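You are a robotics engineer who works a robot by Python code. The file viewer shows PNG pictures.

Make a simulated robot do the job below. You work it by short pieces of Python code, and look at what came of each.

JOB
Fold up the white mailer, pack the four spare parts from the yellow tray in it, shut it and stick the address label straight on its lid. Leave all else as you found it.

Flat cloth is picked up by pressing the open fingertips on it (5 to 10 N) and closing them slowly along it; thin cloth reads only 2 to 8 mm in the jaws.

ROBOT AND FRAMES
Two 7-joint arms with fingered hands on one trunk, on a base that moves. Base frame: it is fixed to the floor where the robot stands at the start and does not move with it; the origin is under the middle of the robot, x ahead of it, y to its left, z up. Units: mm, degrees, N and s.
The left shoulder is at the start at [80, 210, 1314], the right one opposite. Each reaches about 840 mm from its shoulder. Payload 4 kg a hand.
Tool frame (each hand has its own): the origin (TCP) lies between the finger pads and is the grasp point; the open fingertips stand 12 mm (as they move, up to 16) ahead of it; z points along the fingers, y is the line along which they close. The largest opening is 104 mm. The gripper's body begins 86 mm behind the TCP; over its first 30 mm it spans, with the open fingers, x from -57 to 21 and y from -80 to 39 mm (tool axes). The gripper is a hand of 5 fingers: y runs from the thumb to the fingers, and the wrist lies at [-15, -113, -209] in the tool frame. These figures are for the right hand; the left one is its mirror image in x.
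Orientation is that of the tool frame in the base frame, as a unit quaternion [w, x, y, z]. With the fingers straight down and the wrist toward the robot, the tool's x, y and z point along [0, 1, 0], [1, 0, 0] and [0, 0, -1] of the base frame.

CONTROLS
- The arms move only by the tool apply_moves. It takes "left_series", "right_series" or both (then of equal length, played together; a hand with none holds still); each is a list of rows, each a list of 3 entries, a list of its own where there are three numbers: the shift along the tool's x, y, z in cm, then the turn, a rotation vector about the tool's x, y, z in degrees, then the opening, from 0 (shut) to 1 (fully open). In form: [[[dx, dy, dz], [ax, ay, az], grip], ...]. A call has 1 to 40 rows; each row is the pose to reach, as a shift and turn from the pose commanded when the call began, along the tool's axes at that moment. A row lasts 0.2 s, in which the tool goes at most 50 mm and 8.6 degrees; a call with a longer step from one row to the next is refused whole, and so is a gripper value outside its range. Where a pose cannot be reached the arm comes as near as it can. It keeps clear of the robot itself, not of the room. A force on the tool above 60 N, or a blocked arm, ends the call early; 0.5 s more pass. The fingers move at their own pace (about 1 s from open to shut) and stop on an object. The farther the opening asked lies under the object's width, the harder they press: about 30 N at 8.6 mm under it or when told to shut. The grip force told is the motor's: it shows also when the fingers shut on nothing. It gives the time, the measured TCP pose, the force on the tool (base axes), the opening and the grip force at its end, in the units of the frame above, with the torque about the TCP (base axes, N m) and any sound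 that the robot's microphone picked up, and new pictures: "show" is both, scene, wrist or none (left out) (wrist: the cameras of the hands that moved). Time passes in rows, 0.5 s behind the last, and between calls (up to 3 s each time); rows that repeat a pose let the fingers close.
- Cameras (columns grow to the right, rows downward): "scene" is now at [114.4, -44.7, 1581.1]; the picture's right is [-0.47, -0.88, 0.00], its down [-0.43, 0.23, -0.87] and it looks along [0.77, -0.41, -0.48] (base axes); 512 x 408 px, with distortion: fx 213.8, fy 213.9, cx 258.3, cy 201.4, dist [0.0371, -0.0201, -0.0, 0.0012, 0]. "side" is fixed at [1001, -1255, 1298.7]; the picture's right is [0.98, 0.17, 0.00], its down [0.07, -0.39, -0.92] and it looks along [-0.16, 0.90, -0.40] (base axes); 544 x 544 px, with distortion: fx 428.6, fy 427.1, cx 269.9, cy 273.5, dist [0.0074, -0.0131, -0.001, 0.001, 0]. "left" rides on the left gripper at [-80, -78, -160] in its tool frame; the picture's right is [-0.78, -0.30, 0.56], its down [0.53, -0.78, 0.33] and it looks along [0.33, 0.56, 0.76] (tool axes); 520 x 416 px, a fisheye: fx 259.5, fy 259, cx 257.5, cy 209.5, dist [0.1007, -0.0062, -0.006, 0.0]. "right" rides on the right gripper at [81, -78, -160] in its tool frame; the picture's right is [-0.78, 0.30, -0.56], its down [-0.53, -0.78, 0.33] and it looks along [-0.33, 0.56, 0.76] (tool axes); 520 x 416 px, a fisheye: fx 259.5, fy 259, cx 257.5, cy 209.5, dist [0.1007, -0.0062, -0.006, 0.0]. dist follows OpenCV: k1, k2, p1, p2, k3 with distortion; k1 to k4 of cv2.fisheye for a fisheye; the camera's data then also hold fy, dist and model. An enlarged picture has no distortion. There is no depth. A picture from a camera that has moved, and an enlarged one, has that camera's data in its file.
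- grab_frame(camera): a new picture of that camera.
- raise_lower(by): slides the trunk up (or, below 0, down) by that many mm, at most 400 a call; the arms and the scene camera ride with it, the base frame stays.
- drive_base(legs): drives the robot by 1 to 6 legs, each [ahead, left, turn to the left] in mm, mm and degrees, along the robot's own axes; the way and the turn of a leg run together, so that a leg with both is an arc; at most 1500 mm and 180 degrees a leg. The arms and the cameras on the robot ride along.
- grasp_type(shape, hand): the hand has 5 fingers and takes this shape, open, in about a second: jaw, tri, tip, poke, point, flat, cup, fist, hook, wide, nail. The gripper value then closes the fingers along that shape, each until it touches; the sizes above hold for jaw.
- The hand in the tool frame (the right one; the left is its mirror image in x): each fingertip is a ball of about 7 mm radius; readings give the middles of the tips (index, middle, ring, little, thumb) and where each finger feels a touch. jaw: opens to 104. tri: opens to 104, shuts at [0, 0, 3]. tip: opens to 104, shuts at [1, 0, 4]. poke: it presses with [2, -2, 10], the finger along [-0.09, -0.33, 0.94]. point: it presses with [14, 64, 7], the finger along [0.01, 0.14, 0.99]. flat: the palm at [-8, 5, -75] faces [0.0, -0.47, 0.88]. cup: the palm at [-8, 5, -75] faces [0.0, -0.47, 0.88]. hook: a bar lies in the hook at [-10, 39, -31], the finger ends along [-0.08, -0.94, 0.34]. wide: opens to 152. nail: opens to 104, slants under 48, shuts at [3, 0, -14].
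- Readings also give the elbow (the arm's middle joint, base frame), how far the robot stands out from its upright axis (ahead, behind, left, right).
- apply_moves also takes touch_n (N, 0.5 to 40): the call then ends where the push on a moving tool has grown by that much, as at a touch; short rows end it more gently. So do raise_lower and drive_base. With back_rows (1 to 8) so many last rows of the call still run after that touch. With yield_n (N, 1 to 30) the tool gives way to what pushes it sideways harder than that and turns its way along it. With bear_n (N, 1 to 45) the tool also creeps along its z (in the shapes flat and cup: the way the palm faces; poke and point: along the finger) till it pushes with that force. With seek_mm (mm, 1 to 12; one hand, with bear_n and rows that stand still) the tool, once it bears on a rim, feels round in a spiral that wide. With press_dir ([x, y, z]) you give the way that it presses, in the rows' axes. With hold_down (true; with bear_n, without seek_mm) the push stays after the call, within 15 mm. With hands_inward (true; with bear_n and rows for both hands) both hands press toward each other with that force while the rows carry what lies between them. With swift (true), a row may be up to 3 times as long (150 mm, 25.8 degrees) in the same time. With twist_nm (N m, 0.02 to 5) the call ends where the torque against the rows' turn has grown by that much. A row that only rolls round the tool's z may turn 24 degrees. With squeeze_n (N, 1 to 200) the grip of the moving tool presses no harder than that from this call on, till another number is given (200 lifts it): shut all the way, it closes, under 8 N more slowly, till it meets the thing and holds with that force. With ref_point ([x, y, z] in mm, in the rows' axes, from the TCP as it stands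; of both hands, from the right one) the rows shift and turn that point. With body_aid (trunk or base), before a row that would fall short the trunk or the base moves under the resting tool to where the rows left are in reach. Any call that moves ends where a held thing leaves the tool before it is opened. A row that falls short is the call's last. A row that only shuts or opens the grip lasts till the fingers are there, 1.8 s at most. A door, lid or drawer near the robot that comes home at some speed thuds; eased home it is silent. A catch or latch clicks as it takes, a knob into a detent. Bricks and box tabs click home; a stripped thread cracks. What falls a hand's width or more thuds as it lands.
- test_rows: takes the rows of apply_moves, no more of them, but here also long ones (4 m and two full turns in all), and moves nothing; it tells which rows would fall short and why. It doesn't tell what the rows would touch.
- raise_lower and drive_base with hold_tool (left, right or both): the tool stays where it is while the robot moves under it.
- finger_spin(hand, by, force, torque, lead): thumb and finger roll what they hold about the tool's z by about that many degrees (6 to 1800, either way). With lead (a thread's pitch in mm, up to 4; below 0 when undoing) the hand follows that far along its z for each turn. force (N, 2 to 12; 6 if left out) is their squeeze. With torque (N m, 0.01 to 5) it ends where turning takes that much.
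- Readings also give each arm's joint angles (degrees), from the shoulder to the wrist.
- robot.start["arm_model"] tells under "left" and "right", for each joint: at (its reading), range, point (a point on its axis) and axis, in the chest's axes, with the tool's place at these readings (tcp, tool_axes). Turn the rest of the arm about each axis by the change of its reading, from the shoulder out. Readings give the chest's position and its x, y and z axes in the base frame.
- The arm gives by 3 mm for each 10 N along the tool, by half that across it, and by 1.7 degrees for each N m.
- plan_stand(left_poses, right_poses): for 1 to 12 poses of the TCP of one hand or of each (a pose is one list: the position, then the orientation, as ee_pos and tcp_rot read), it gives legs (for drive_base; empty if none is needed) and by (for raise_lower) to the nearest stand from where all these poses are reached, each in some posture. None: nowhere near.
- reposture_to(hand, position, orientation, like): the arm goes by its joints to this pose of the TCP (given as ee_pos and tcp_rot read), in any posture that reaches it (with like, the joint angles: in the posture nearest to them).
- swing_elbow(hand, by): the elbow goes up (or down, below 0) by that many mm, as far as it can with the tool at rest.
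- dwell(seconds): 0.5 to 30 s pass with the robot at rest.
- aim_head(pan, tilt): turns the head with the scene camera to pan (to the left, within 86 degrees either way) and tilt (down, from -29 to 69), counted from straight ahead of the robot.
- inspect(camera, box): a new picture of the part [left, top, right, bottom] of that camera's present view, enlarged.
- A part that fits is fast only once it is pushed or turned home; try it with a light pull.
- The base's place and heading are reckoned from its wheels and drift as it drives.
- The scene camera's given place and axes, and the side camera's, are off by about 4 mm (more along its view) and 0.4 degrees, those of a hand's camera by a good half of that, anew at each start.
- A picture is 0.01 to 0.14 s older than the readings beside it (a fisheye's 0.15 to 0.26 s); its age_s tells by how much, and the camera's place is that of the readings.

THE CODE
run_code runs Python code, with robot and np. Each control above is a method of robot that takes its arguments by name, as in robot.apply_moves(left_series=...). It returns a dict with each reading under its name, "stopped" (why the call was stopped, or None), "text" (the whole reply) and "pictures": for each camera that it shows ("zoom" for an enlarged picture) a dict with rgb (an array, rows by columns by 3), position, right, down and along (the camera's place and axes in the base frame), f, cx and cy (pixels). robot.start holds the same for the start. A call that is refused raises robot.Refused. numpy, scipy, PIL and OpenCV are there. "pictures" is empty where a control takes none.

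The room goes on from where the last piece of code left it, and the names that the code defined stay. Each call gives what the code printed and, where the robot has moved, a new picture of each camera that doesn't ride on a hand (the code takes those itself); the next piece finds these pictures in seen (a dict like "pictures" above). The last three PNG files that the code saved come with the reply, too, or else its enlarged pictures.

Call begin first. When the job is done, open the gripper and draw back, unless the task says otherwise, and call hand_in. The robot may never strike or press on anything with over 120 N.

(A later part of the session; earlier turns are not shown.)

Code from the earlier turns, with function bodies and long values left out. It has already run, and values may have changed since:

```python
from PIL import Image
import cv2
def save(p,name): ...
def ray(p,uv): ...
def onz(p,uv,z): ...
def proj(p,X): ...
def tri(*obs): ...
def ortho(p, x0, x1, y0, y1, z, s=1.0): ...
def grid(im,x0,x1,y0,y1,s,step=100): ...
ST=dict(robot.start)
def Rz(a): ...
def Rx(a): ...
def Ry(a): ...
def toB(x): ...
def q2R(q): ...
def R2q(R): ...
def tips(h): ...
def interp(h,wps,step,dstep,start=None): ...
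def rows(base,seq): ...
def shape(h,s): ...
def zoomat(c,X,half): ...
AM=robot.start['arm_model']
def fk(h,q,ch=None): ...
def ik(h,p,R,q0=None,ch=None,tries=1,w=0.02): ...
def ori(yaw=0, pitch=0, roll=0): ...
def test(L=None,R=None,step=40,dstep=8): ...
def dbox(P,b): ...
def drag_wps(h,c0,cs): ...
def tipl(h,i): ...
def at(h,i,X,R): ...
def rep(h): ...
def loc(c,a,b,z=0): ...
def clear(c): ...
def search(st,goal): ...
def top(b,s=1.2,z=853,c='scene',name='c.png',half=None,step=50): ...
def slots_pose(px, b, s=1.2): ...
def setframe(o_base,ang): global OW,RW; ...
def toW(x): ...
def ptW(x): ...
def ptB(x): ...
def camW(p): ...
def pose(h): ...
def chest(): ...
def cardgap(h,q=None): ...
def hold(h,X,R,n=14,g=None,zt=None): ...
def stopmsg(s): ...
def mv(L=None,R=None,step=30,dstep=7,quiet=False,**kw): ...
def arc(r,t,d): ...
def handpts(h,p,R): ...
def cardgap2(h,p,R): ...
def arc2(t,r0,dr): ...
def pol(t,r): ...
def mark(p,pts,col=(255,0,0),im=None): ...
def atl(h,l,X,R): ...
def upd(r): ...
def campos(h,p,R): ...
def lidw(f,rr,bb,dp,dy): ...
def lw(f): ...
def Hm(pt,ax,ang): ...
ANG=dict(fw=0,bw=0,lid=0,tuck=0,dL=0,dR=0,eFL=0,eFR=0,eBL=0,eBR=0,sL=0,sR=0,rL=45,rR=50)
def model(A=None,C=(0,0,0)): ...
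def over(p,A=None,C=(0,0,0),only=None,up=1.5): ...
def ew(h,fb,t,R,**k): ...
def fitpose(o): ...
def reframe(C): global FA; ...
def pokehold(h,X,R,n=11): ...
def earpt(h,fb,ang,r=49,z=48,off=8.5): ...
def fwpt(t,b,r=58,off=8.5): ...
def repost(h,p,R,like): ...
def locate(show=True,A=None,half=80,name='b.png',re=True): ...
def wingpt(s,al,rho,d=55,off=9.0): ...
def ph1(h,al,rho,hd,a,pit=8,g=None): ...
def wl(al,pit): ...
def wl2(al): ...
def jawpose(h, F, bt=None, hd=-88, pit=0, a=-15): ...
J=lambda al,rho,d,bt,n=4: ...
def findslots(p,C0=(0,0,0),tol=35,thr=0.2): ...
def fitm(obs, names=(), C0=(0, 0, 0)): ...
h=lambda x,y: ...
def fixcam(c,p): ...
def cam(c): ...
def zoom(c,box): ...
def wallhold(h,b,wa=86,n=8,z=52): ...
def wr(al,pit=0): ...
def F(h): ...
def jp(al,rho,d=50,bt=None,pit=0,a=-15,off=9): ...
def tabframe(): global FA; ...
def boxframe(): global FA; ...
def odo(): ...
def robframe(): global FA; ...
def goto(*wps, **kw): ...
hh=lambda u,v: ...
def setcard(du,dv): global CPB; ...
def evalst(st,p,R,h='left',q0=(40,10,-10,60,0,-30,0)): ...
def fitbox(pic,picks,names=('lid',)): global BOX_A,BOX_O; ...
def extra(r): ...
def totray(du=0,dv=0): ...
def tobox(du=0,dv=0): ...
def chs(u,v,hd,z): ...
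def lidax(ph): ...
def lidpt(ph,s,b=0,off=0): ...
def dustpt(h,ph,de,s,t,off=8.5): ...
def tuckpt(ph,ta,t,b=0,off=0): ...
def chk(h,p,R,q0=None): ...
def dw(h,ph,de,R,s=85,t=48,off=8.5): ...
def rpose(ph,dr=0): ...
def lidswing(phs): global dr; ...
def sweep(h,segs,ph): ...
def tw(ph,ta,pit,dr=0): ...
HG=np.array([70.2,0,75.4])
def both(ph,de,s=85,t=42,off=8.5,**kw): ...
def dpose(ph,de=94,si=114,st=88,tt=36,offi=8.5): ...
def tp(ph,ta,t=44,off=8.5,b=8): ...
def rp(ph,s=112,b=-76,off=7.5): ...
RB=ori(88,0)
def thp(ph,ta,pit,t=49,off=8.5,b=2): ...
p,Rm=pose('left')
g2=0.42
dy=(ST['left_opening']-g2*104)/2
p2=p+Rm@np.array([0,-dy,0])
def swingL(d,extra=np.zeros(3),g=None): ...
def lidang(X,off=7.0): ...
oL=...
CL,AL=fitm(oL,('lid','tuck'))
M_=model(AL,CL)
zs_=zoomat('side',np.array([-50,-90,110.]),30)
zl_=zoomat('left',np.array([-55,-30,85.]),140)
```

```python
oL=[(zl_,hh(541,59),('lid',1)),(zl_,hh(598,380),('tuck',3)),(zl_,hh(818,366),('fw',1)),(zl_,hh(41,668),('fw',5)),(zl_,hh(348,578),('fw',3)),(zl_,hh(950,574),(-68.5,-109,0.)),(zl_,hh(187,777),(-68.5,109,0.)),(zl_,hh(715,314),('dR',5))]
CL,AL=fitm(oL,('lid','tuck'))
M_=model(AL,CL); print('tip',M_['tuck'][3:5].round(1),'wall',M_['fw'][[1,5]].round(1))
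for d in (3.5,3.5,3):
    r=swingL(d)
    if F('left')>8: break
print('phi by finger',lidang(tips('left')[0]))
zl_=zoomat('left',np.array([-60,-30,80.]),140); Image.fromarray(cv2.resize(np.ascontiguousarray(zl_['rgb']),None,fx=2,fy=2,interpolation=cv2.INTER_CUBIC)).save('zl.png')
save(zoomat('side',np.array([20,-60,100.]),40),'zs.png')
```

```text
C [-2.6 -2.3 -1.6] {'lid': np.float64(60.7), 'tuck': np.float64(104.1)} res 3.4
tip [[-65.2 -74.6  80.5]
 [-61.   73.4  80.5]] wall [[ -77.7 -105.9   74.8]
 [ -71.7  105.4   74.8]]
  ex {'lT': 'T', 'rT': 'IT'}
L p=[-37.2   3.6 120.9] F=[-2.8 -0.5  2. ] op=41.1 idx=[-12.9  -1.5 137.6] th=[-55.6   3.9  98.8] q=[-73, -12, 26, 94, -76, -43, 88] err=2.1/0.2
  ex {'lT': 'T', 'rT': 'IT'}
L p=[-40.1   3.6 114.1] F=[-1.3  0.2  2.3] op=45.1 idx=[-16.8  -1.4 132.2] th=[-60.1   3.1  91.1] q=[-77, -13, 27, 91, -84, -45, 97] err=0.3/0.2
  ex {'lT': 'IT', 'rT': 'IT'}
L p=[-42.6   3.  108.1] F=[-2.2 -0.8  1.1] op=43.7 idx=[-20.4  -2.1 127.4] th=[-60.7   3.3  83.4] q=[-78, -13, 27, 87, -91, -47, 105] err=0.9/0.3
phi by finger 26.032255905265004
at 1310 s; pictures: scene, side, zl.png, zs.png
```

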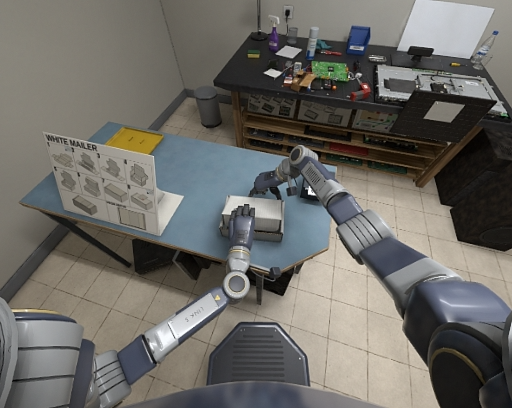

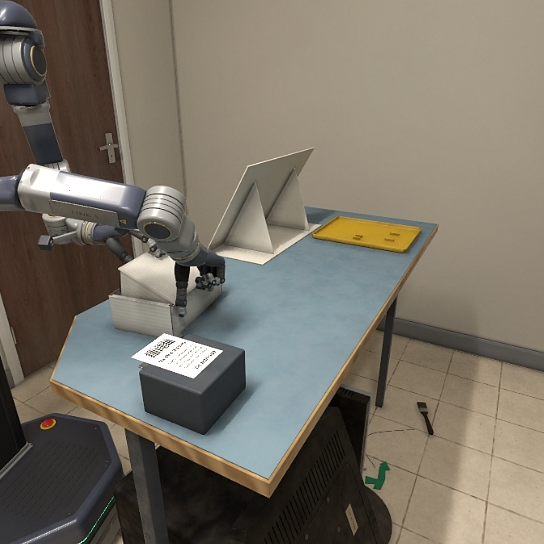

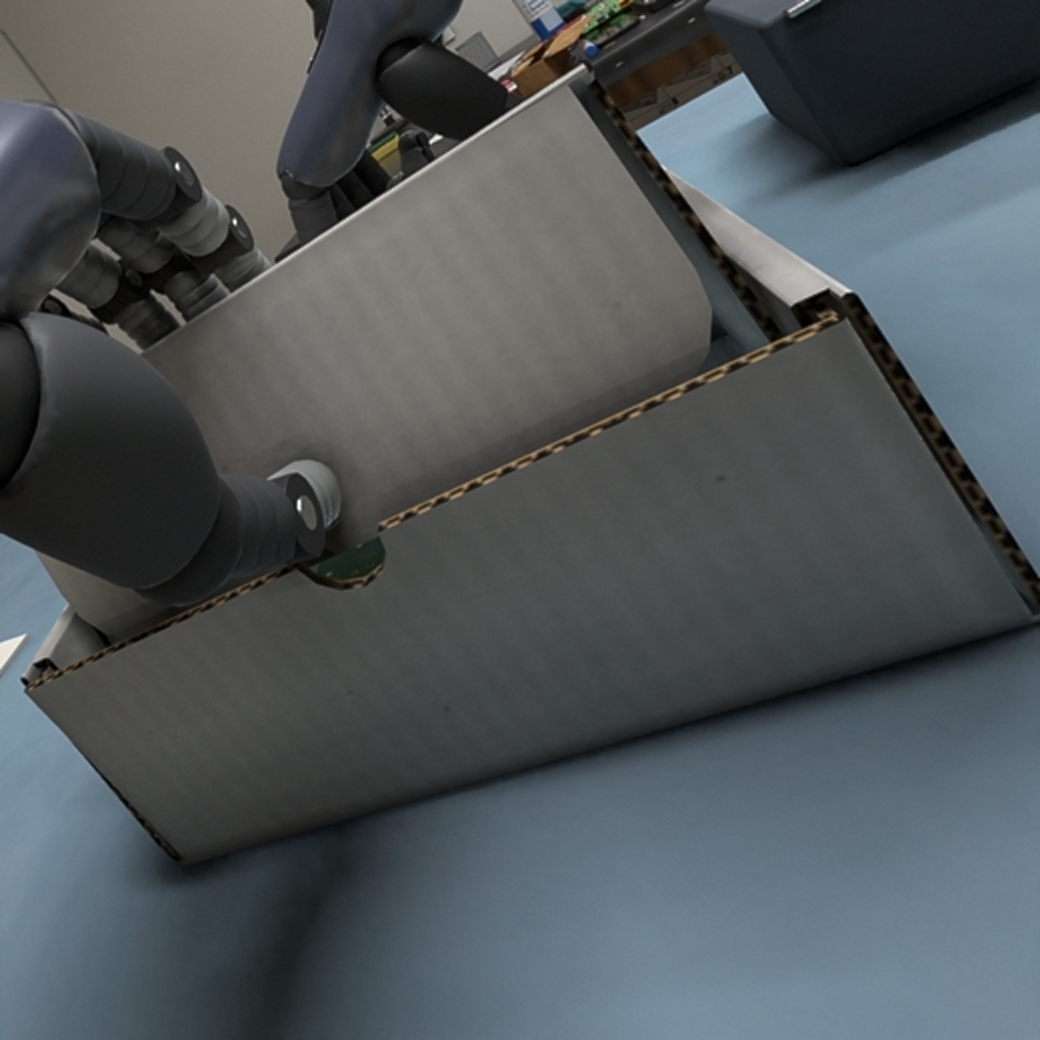

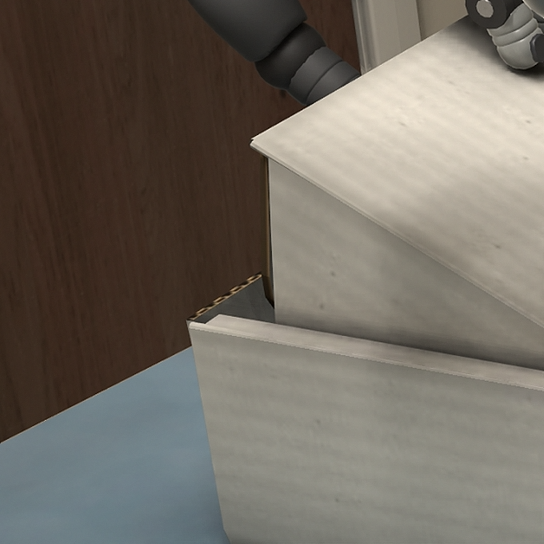

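```python
p,Rm=pose('left'); I_=tips('left')[0]; LI2=Rm.T@(I_-p); print(np.degrees(np.arctan2(Rm[2,1],Rm[0,1])))
def ip(ph,pit,s=106,b=-2,off=7.0): return atl('left',LI2,lidpt(ph,s,b,off),ori(0,pit))
mv(L=[ip(25,38),ip(23,26),ip(21,14)],step=3,dstep=3)
for ph in (16,11,6):
    r=mv(L=[ip(ph,10)],step=3,touch_n=6); print(r.get('heard'))
    if r['stopped'] or F('left')>9: break
zl_=zoomat('left',np.array([-40,-30,80.]),150); Image.fromarray(cv2.resize(np.ascontiguousarray(zl_['rgb']),None,fx=2,fy=2,interpolation=cv2.INTER_CUBIC)).save('zl.png')
save(zoomat('side',np.array([40,-60,80.]),50),'zs.png')
```

```text
48.34232992774854
  ex {'lT': 'M', 'rT': 'T'}
L p=[-52.8   5.2 117.1] F=[1.9 0.  3. ] op=44.2 idx=[-24.1  -1.6 120.2] th=[-81.7   5.7 106.8] q=[-70, 0, 35, 104, -27, -59, 35] err=3.4/0.2
  ex {'lT': 'M'}
L p=[-60.2   3.2 110.7] F=[0.5 1.3 0.7] op=43.3 idx=[-30.6  -2.4 111.9] th=[-89.7   3.6 102.6] q=[-69, 2, 35, 103, -24, -63, 32] err=1.3/0.2
None
  ex {'lT': 'M'}
L p=[-61.9   2.1  99.7] F=[-0.3  1.   2.6] op=43.8 idx=[-32.3  -3.4 101.2] th=[-91.3   2.5  91.3] q=[-70, 0, 34, 102, -25, -61, 35] err=1.7/0.5
None
  ex {'lT': 'M'}
L p=[-64.8   3.1  93.1] F=[-0.5 -1.2  2. ] op=43.9 idx=[-35.3  -2.5  94.3] th=[-94.4   3.5  85. ] q=[-70, -1, 34, 101, -25, -60, 35] err=1.4/0.1
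None
at 1320 s; pictures: scene, side, zl.png, zs.png
```

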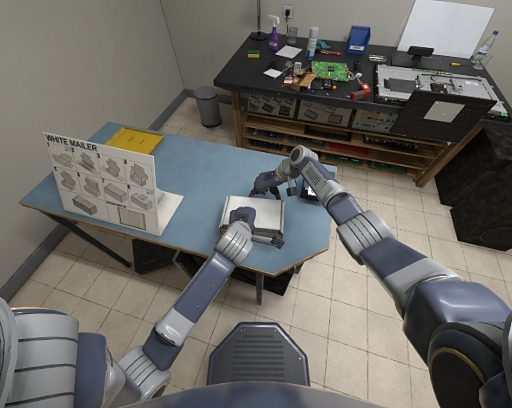

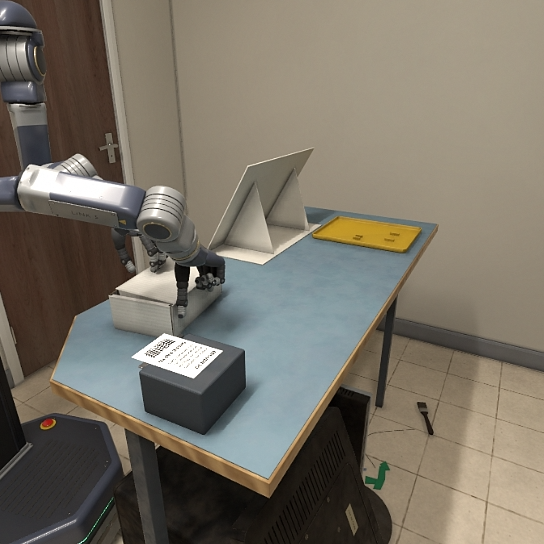

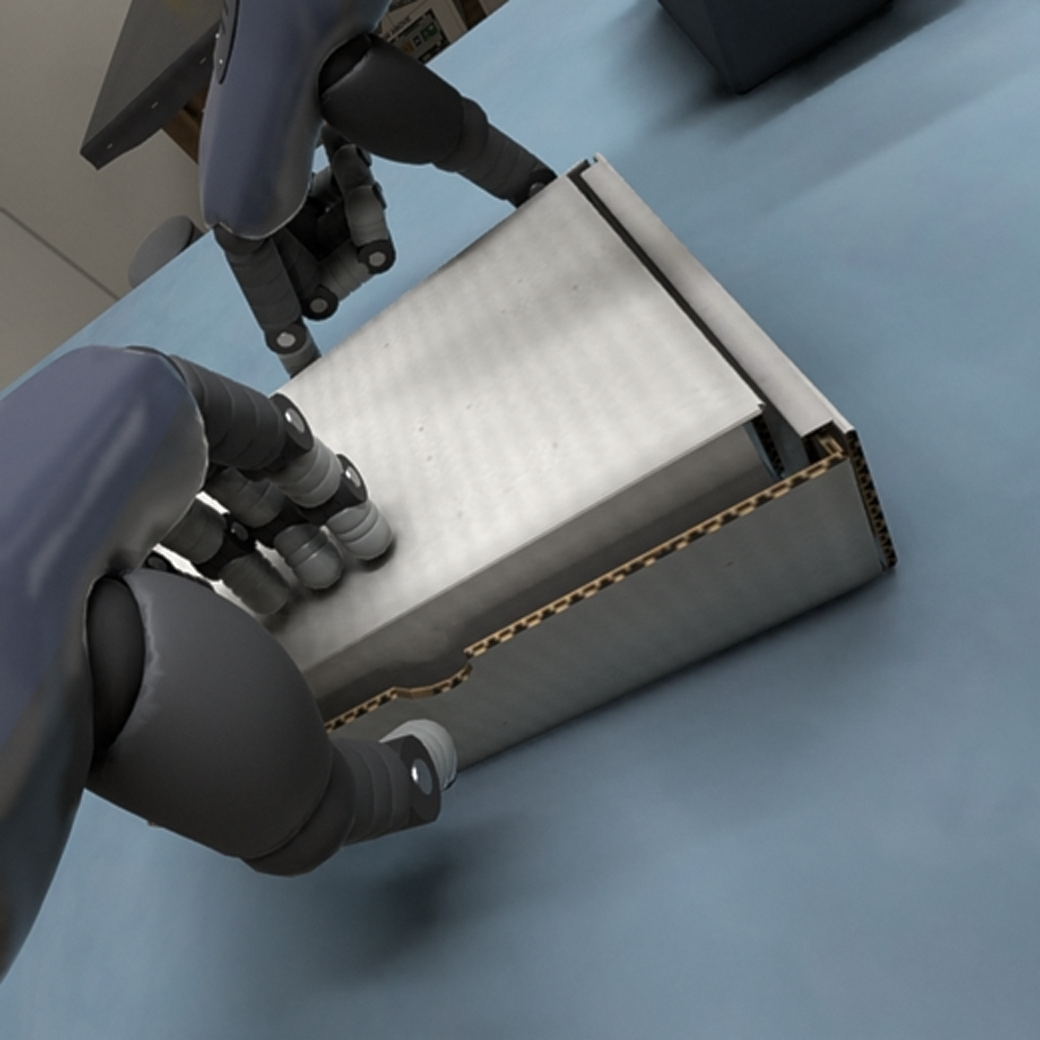

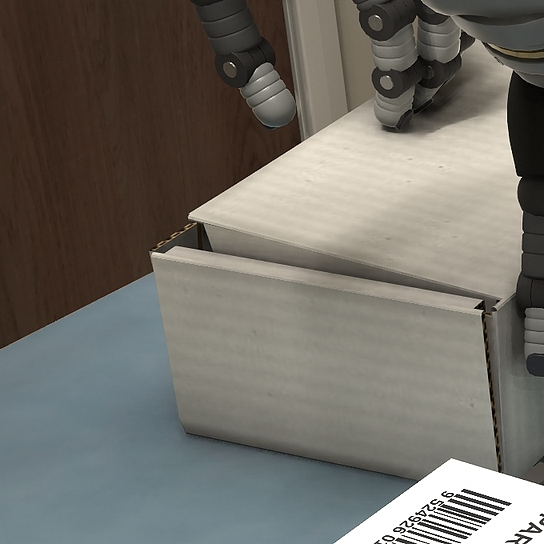

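```python
for ph in (3,0,-1.5):
    r=mv(L=[ip(ph,10)],step=2,touch_n=5); print(r.get('heard'))
    if r['stopped'] or F('left')>9: break
upd(robot.dwell(seconds=3)); print(rep('left'))
save(zoomat('side',np.array([40,-60,80.]),50),'zl.png')
p,Rm=pose('left')
mv(L=[(p+[0,0,25],Rm,None)],step=5,quiet=True)
pr,_=pose('right')
mv(R=[(pr+[8,0,0],RB,None),(pr+[8,0,90],RB,None),(np.array([20,-200,200.]),ori(60,12),None)],step=15,quiet=True)
mv(L=[(np.array([-110,130,180.]),ori(-15,12),None)],step=20,quiet=True)
upd(robot.dwell(seconds=5))
save(zoomat('side',np.array([40,-60,80.]),50),'zs.png')
za=zoomat('scene',np.array([0,0,70.]),50); Image.fromarray(cv2.resize(np.ascontiguousarray(za['rgb']),None,fx=2,fy=2,interpolation=cv2.INTER_CUBIC)).save('za.png')
```

```text
ex {'lT': 'M'}
L p=[-64.6   2.8  86.1] F=[-0.5 -0.1  0.9] op=43.8 idx=[-35.   -2.8  87.3] th=[-94.1   3.2  78. ] q=[-69, -1, 34, 100, -25, -59, 36] err=0.6/0.1
None
  ex {'lT': 'M'}
L p=[-64.4   4.9  81.1] F=[0.2 0.  1.5] op=44.5 idx=[-34.9  -0.7  82.3] th=[-93.9   5.2  73. ] q=[-70, -2, 34, 99, -26, -58, 37] err=1.9/0.1
None
  ex {'lT': 'M'}
L p=[-65.8   1.9  78.7] F=[0.1 0.4 3. ] op=44.5 idx=[-36.3  -3.7  79.9] th=[-95.3   2.3  70.6] q=[-70, -2, 34, 99, -26, -58, 38] err=1.5/0.1
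None
L p=[-65.6   1.8  78.9] F=[-0.4  0.7  3.8] op=43.4 idx=[-36.   -3.7  80.2] th=[-95.1   2.2  70.7] q=[-70, -2, 34, 99, -26, -58, 38]
at 1343 s; pictures: scene, side, zl.png, zs.png, za.png
```

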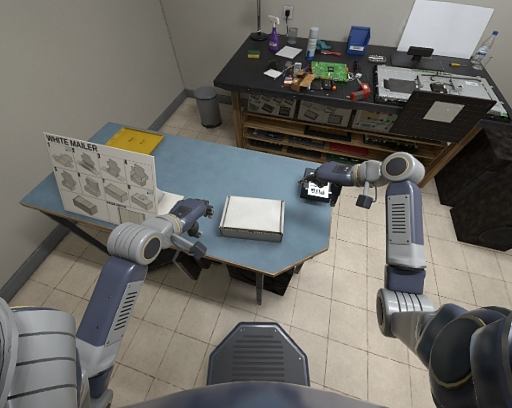

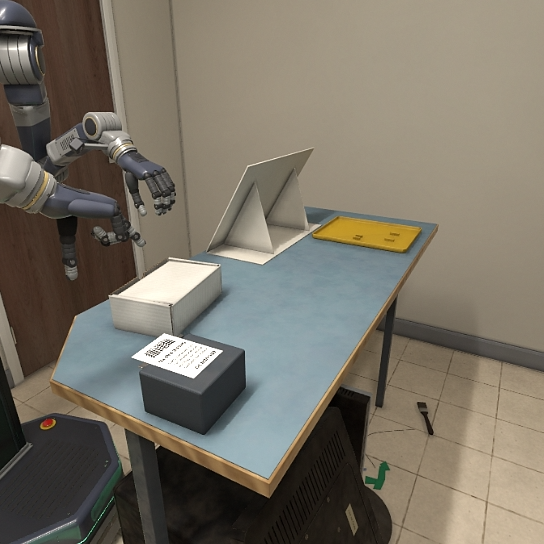

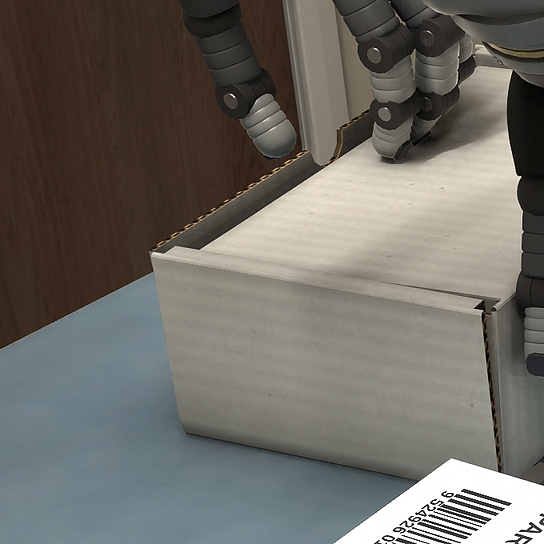

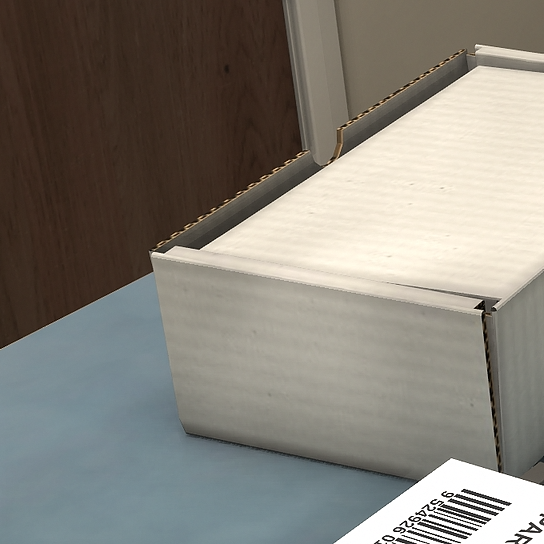

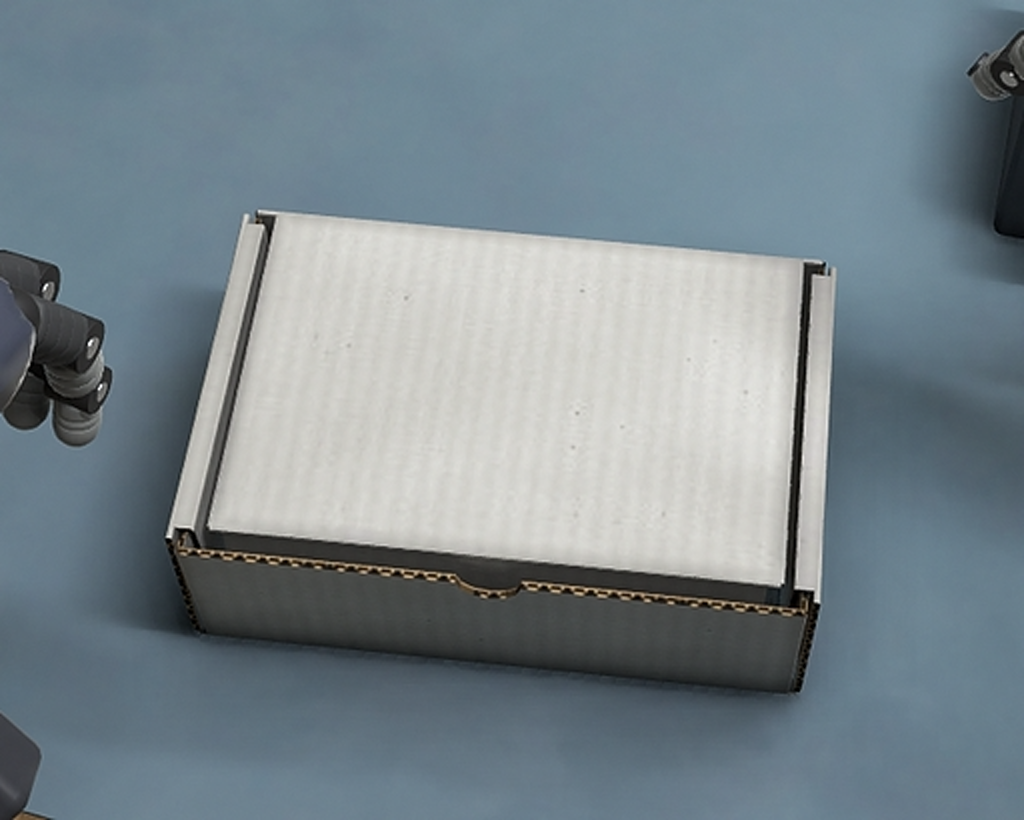

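```python
mv(R=[(np.array([0,-300,170.]),ori(5,45),None)],step=20,quiet=True)
shape('right','tri')
upd(robot.aim_head(pan=-12,tilt=50))
XL=np.array([195,-235,77.])
za=zoomat('scene',XL,32); zr_=zoomat('right',XL,70)
for nm,z_ in(('za.png',za),('zr.png',zr_)): Image.fromarray(cv2.resize(np.ascontiguousarray(z_['rgb']),None,fx=2,fy=2,interpolation=cv2.INTER_CUBIC)).save(nm)
save(zoom('side',[120,310,256,446]),'zs.png')
```

```text
at 1352 s; pictures: scene, side, za.png, zr.png, zs.png
```

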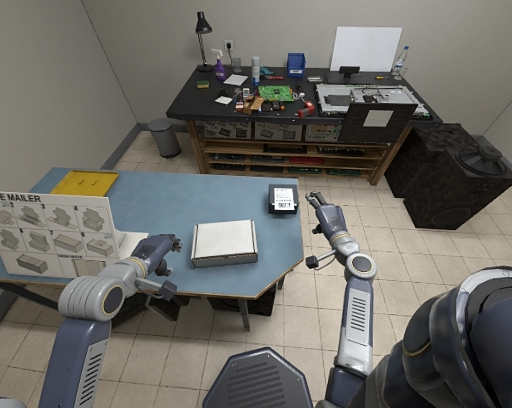

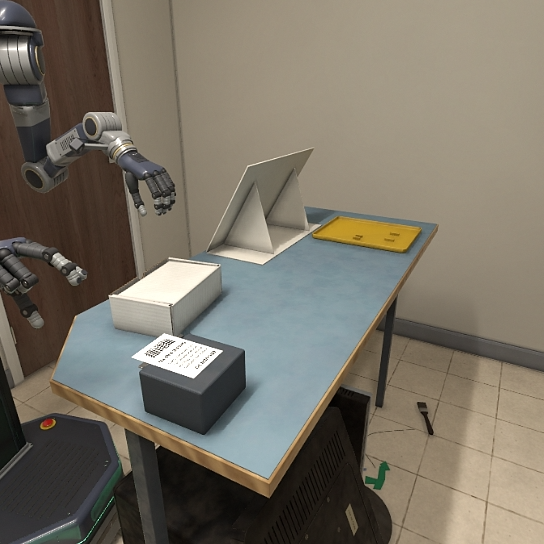

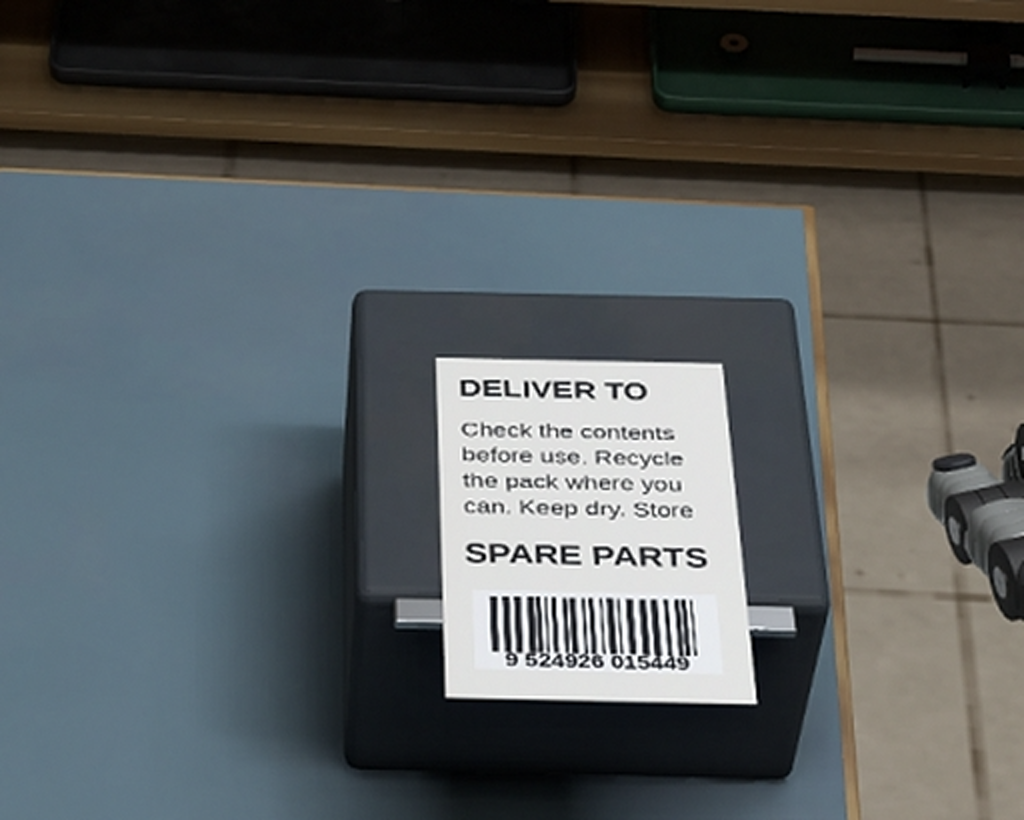

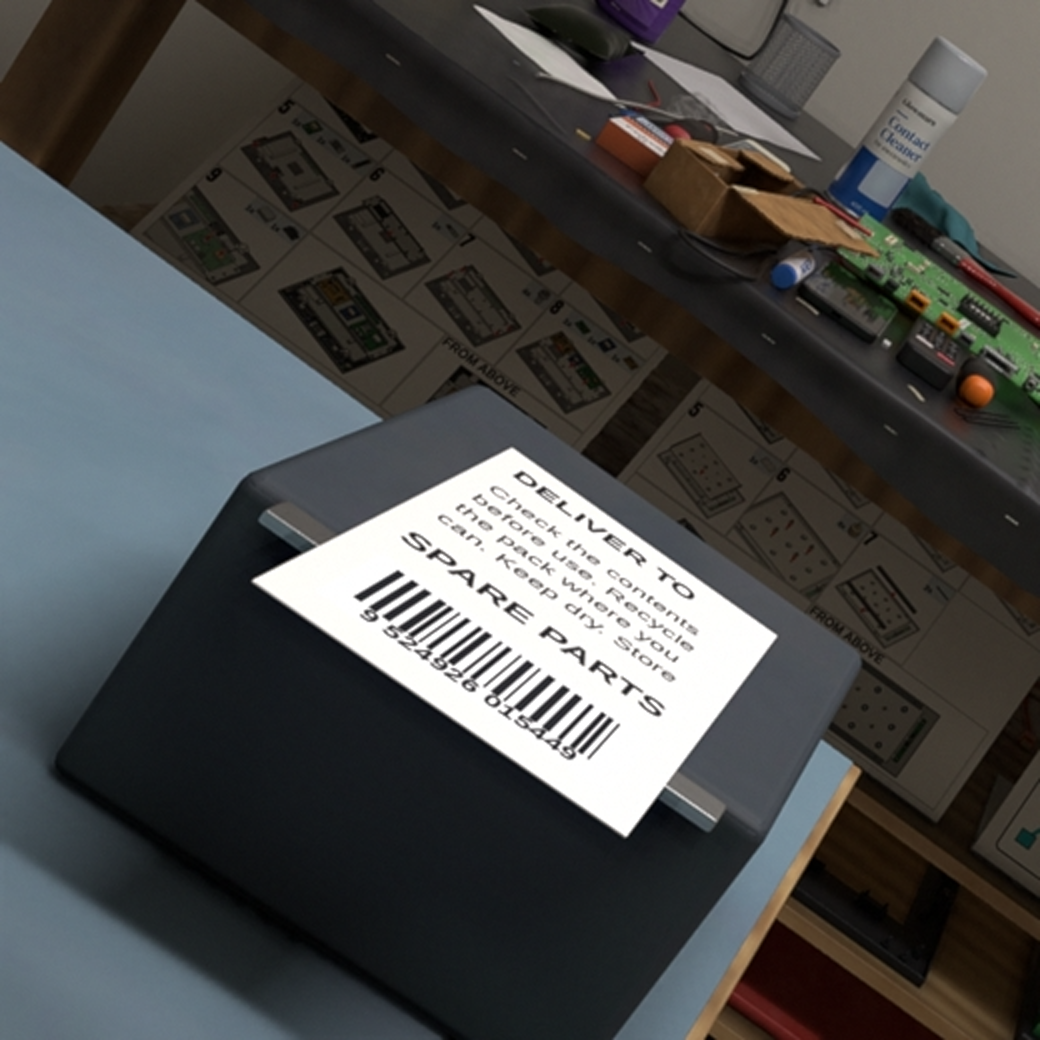

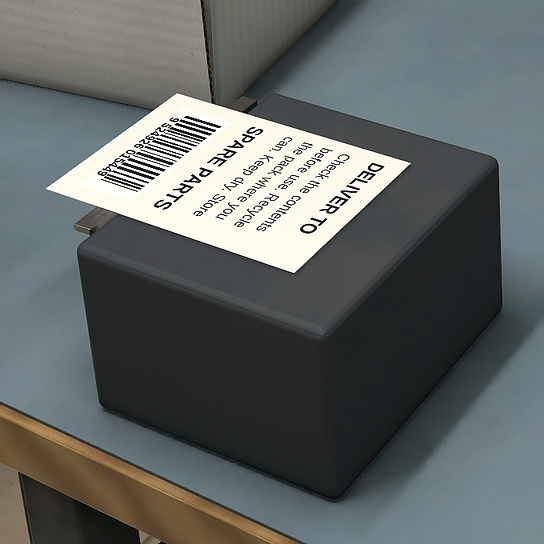

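```python
pairs={'FL':((436,358),(513,448)),'FR':((722,364),(776,636)),'NR':((757,703),(626,836)),'NL':((445,697),(252,581))}
LB={}
for k,(a,b) in pairs.items():
    r=tri((za,hh(*a)),(zr_,hh(*b)))
    LB[k]=r
    print(k,r)
```

```text
FL (array([ 222.1, -218.3,   71.7]), [0.5, 0.5])
FR (array([ 210. , -293.2,   71.6]), [1.2, 1.2])
NR (array([  95.1, -275.1,   73.6]), [0.8, 0.8])
NL (array([ 108.2, -200.4,   72.2]), [0.1, 0.1])
at 1352 s; pictures: none, as the robot has not moved
```

```python
s=cam('scene'); save(cv2.resize(s['rgb'],None,fx=2,fy=2,interpolation=cv2.INTER_CUBIC),'s.png')
z=zoomat('scene',np.array([150,-240,60.]),55); save(cv2.resize(z['rgb'],None,fx=2,fy=2,interpolation=cv2.INTER_CUBIC),'z.png')
r_=cam('right'); save(cv2.resize(r_['rgb'],None,fx=2,fy=2,interpolation=cv2.INTER_CUBIC),'r.png')
print(rep('right'));print(rep('left'))
```

```text
R p=[   0.9 -299.4  169.1] F=[-0.4 -0.5 -0.1] op=97.3 idx=[  43.2 -287.7  208.3] th=[ -40.1 -302.8  125.4] q=[53, -17, -20, 105, 72, -34, -80]
L p=[-109.9  130.   181.3] F=[-0.3 -0.3 -0.7] op=43.4 idx=[-82.9 116.9 183.5] th=[-138.   138.1  172.1] q=[-64, -20, 57, 125, 21, -64, -4]
at 1355 s; pictures: s.png, z.png, r.png
```

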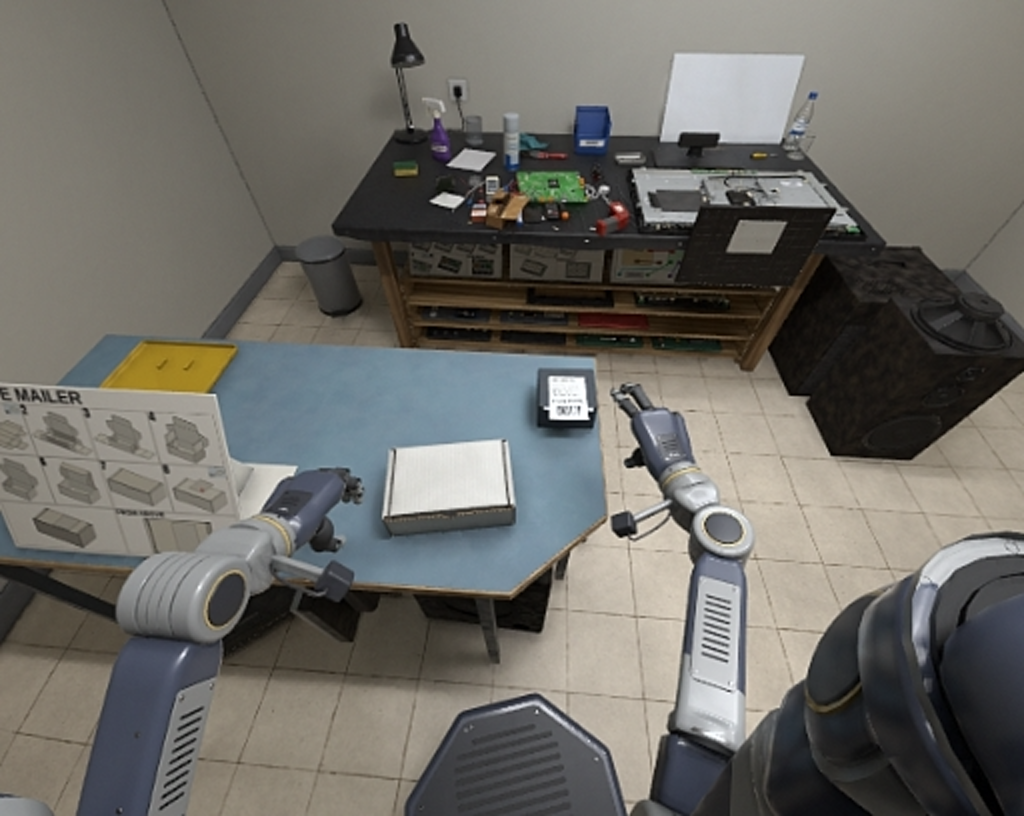

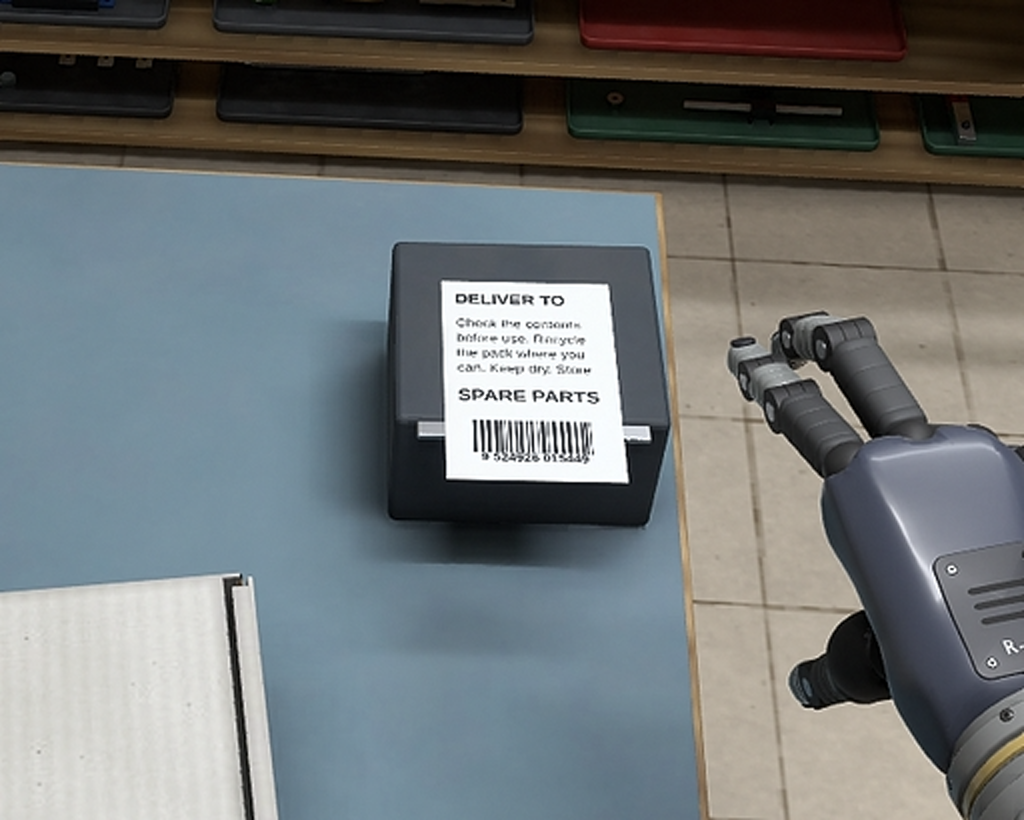

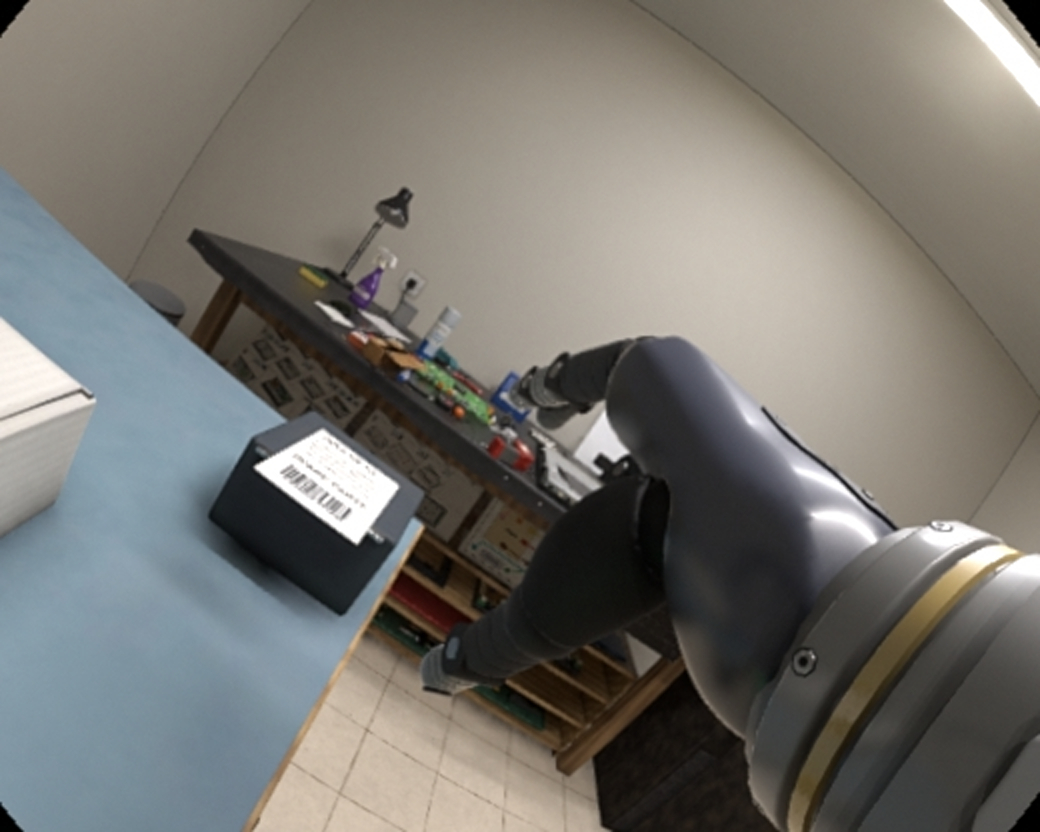

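```python
zc=zoom('scene',[40,215,130,287]); save(cv2.resize(zc['rgb'],None,fx=2,fy=2,interpolation=cv2.INTER_CUBIC),'zc.png')
for nm,uv in dict(far=(597,356),cor1=(606,518),cor2=(512,597),front=(300,580)).items():
    print(nm,onz(s,hh(*uv),0.).round())
for nm,uv,zz in [('edge_far',(657,196),0),('edge_near',(700,815),0),('disp_bl',(390,518),0),('disp_br',(648,523),0),('disp_tl',(397,420),71),('disp_tr',(669,424),71),('barL',(417,436),71),('barR',(650,440),71),('barLf',(417,421),71)]:
    print(nm,onz(z,hh(*uv),float(zz)).round(1))
print(tri((za,hh(436,358)),(z,hh(442,281))))
print(AM['right']['range'])
```

```text
far [ 344. -366.    0.]
cor1 [ -77. -275.    0.]
cor2 [-190.  -87.    0.]
front [-116.  260.    0.]
edge_far [ 335.4 -359.5    0. ]
edge_near [ -23.9 -287.     0. ]
disp_bl [ 143.7 -184.5    0. ]
disp_br [ 125.4 -302.2    0. ]
disp_tl [ 143.9 -185.    71. ]
disp_tr [ 126.3 -301.9   71. ]
barL [ 134.  -192.1   71. ]
barR [ 118.7 -291.5   71. ]
barLf [ 142.2 -193.5   71. ]
(array([-397.9,  -67.8,  742.2]), [0.0, 0.0])
[[-107.0, 107.0], [-66.0, 124.0], [-147.0, 147.0], [2.0, 147.0], [-164.0, 164.0], [-115.0, 115.0], [-172.0, 172.0]]
at 1357 s; pictures: zc.png
```

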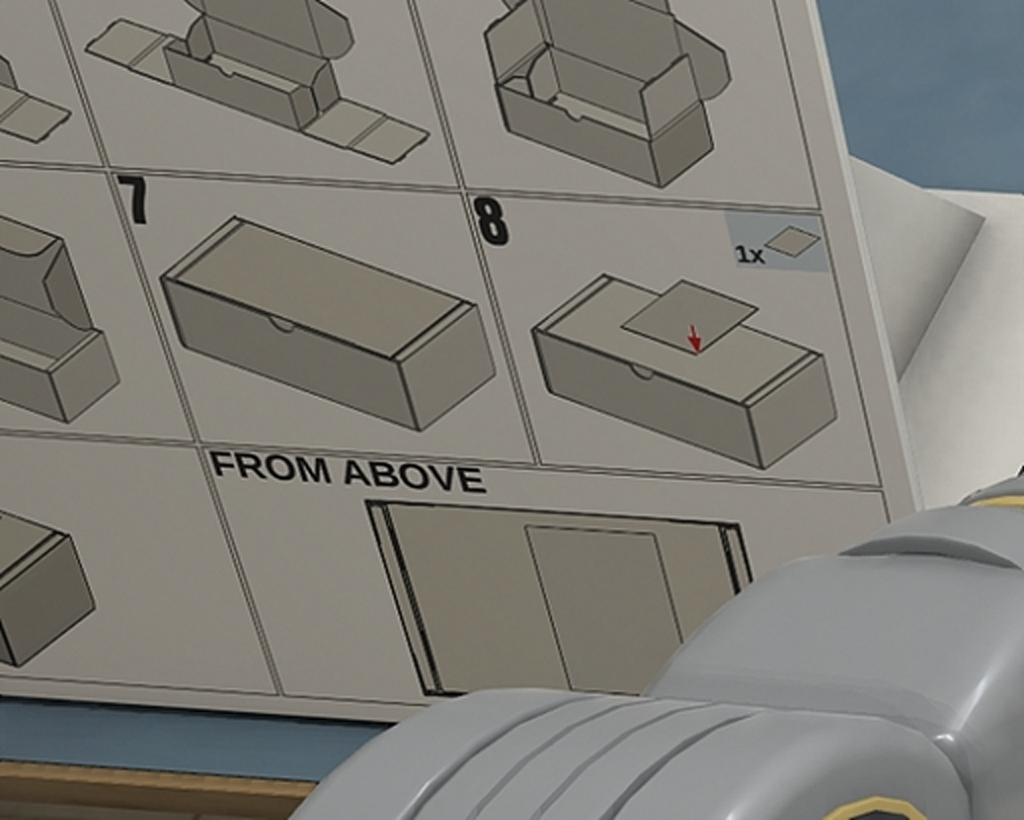

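```python
LA=-8.95; ea=Rz(LA)@np.array([1.,0,0]); eb=Rz(LA)@np.array([0,1.,0])
LN=np.array([101.6,-237.7,72.3])
TABP=np.array([[344,-362],[-77,-275],[-190,-87],[-116,260],[344,260]],float)
def sd_poly(P,x):
    d=[];ins=True
    for i in range(len(P)):
        a,b=P[i],P[(i+1)%len(P)]; t=np.clip((x-a)@(b-a)/((b-a)@(b-a)),0,1); d.append(np.linalg.norm(x-a-t*(b-a)))
    return min(d)*(-1 if cv2.pointPolygonTest(P.astype(np.float32),(float(x[0]),float(x[1])),False)>0 else 1)
def sd_prism(P,z0,z1,X):
    dh=sd_poly(P,X[:2]); dz=max(z0-X[2],X[2]-z1)
    return np.hypot(max(dh,0),max(dz,0))+min(max(dh,dz),0)
BOXP=np.array([[72,-112],[-76,-112],[-76,112],[72,112]],float)
SPH={'cam':((81,-78,-160),30),'wr':((-15,-113,-209),52),'ring':((-15,-85,-160),42),'heel':((-10,-55,-110),32),'camarm':((40,-90,-175),12)}
def clr(p,R):
    o={}
    for k,(l,r) in SPH.items():
        X=p+R@np.array(l,float); o[k]=(round(sd_prism(TABP,-30,0,X)-r),round(sd_prism(BOXP,0,78,X)-r))
    return o
def Rlab(hd,d,tilt): return Rz(hd)@Ry(tilt)@ori(d,90)
print(Rlab(0,0,15).round(2), ori(0,75).round(2))
for d in (15,25,35,45):
  for t in (10,15,20,25):
    R=Rlab(LA,d,t); p=LN+ea*14-R@np.array([0,0,3.5])
    print(d,t,clr(p,R)); 
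    if t in(15,20): chk('right',p,R)
```

```text
[[ 0.   0.3  1. ]
 [ 1.   0.   0. ]
 [ 0.   1.  -0.3]] [[ 0.   0.3  1. ]
 [ 1.   0.   0. ]
 [ 0.   1.  -0.3]]
15 10 {'cam': (-3, 33), 'wr': (-23, 114), 'ring': (-27, 116), 'heel': (5, 117), 'camarm': (3, 93)}
15 15 {'cam': (13, 32), 'wr': (-16, 115), 'ring': (-12, 115), 'heel': (15, 116), 'camarm': (21, 93)}
right [ 112. -240.   73.] e 0.1 q [-4, 19, 23, 26, 159, -69, -168] mar 4 card [661, 610, 574] 488.0 elb [-338. -245.  216.]
15 20 {'cam': (30, 32), 'wr': (-2, 115), 'ring': (3, 115), 'heel': (25, 116), 'camarm': (38, 92)}
right [ 112. -240.   73.] e 0.1 q [-8, 14, 25, 37, 161, -58, -166] mar 3 card [670, 610, 574] 487.0 elb [-362. -243.  211.]
15 25 {'cam': (47, 32), 'wr': (15, 115), 'ring': (18, 115), 'heel': (36, 116), 'camarm': (56, 92)}
25 10 {'cam': (-3, 64), 'wr': (-9, 148), 'ring': (-21, 144), 'heel': (3, 136), 'camarm': (3, 125)}
25 15 {'cam': (14, 63), 'wr': (-5, 148), 'ring': (-10, 143), 'heel': (13, 135), 'camarm': (20, 124)}
right [ 112. -241.   73.] e 0.1 q [6, 23, 23, 19, 143, -75, -156] mar 16 card [664, 637, 582] 520.0 elb [-314. -259.  223.]
25 20 {'cam': (31, 63), 'wr': (5, 148), 'ring': (2, 142), 'heel': (22, 135), 'camarm': (37, 124)}
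right [ 112. -241.   73.] e 0.1 q [7, 17, 12, 31, 151, -64, -152] mar 13 card [679, 641, 582] 519.0 elb [-345. -263.  214.]
25 25 {'cam': (49, 63), 'wr': (18, 148), 'ring': (16, 142), 'heel': (32, 135), 'camarm': (54, 124)}
35 10 {'cam': (-3, 95), 'wr': (17, 180), 'ring': (-1, 169), 'heel': (2, 153), 'camarm': (2, 156)}
35 15 {'cam': (14, 95), 'wr': (18, 180), 'ring': (3, 168), 'heel': (10, 153), 'camarm': (18, 156)}
right [ 112. -241.   73.] e 2.3 q [16, 31, 25, 5, 124, -84, -150] mar 3 card [672, 660, 589] 553.0 elb [-276. -284.  241.]
35 20 {'cam': (31, 95), 'wr': (22, 179), 'ring': (11, 168), 'heel': (19, 153), 'camarm': (34, 155)}
right [ 112. -241.   73.] e 0.1 q [14, 24, 16, 20, 135, -74, -142] mar 18 card [676, 660, 589] 552.0 elb [-309. -275.  225.]
35 25 {'cam': (48, 95), 'wr': (29, 179), 'ring': (20, 167), 'heel': (28, 152), 'camarm': (51, 155)}
45 10 {'cam': (-4, 127), 'wr': (43, 211), 'ring': (17, 192), 'heel': (4, 169), 'camarm': (22, 187)}
45 15 {'cam': (12, 126), 'wr': (43, 209), 'ring': (19, 191), 'heel': (10, 169), 'camarm': (29, 186)}
right [ 113. -242.   73.] e 16.1 q [20, 33, 21, 5, 119, -85, -141] mar 3 card [683, 676, 591] 582.0 elb [-271. -298.  245.]
45 20 {'cam': (28, 126), 'wr': (44, 208), 'ring': (23, 191), 'heel': (17, 169), 'camarm': (40, 185)}
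right [ 113. -242.   73.] e 6.3 q [21, 33, 20, 5, 119, -83, -138] mar 3 card [684, 677, 594] 582.0 elb [-270. -299.  246.]
45 25 {'cam': (45, 126), 'wr': (48, 208), 'ring': (29, 190), 'heel': (24, 168), 'camarm': (53, 185)}
at 1357 s; pictures: none, as the robot has not moved
```

```python
r=upd(robot.raise_lower(by=-110,hold_tool='both')); print(r['stopped']); print(rep('right'));print(rep('left'))
def tl(h):
    p,R=pose(h); return ((np.array(tips(h))-p)@R).round(1)
for g in (0.35,0.1,0.0):
    mv(R=[(None,None,g,5)],quiet=True,squeeze_n=10); print(g,ST['right_opening'],tl('right').tolist())
zr1=cam('right'); z1=zoomat('scene',pose('right')[0],45); save(cv2.resize(zr1['rgb'],None,fx=2,fy=2,interpolation=cv2.INTER_CUBIC),'r.png'); save(cv2.resize(z1['rgb'],None,fx=2,fy=2,interpolation=cv2.INTER_CUBIC),'z.png')
R=Rlab(LA,35,17); p=LN+ea*14-R@np.array([0,0,3.5]); chk('right',p,R); print(clr(p,R))
```

```text
None
R p=[   0.2 -299.3  171.1] F=[0.1 0.2 0.2] op=97.3 idx=[  42.4 -287.7  210.4] th=[ -40.7 -302.7  127.4] q=[55, -11, -26, 122, 44, -43, -45]
L p=[-110.   129.5  181.6] F=[0.2 1.1 0.5] op=43.4 idx=[-84.1 115.8 183.7] th=[-138.1  137.6  172.4] q=[-54, 25, 65, 135, 4, -104, -35]
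0.35 34.5 [[9.4, 24.9, 3.9], [-9.3, 25.5, 4.0], [-25.0, -7.0, -54.6], [-37.1, -7.5, -62.1], [0.1, -25.2, 2.9]]
0.1 9.7 [[8.2, 12.0, 4.3], [-9.1, 11.6, 4.4], [-25.0, -7.0, -54.6], [-37.1, -7.5, -62.1], [0.5, -12.1, 3.5]]
0.0 0.0 [[8.8, 3.7, 3.7], [-8.5, 4.6, 2.8], [-25.0, -6.1, -58.0], [-35.5, -7.9, -63.9], [0.5, -2.2, 1.5]]
right [ 112. -241.   73.] e 0.1 q [21, 12, -4, 57, 142, -54, -130] mar 22 card [688, 667, 589] 553.0 elb [-375. -278.   99.]
{'cam': (20, 95), 'wr': (19, 179), 'ring': (6, 168), 'heel': (13, 153), 'camarm': (24, 155)}
at 1371 s; pictures: scene, side, r.png, z.png
```

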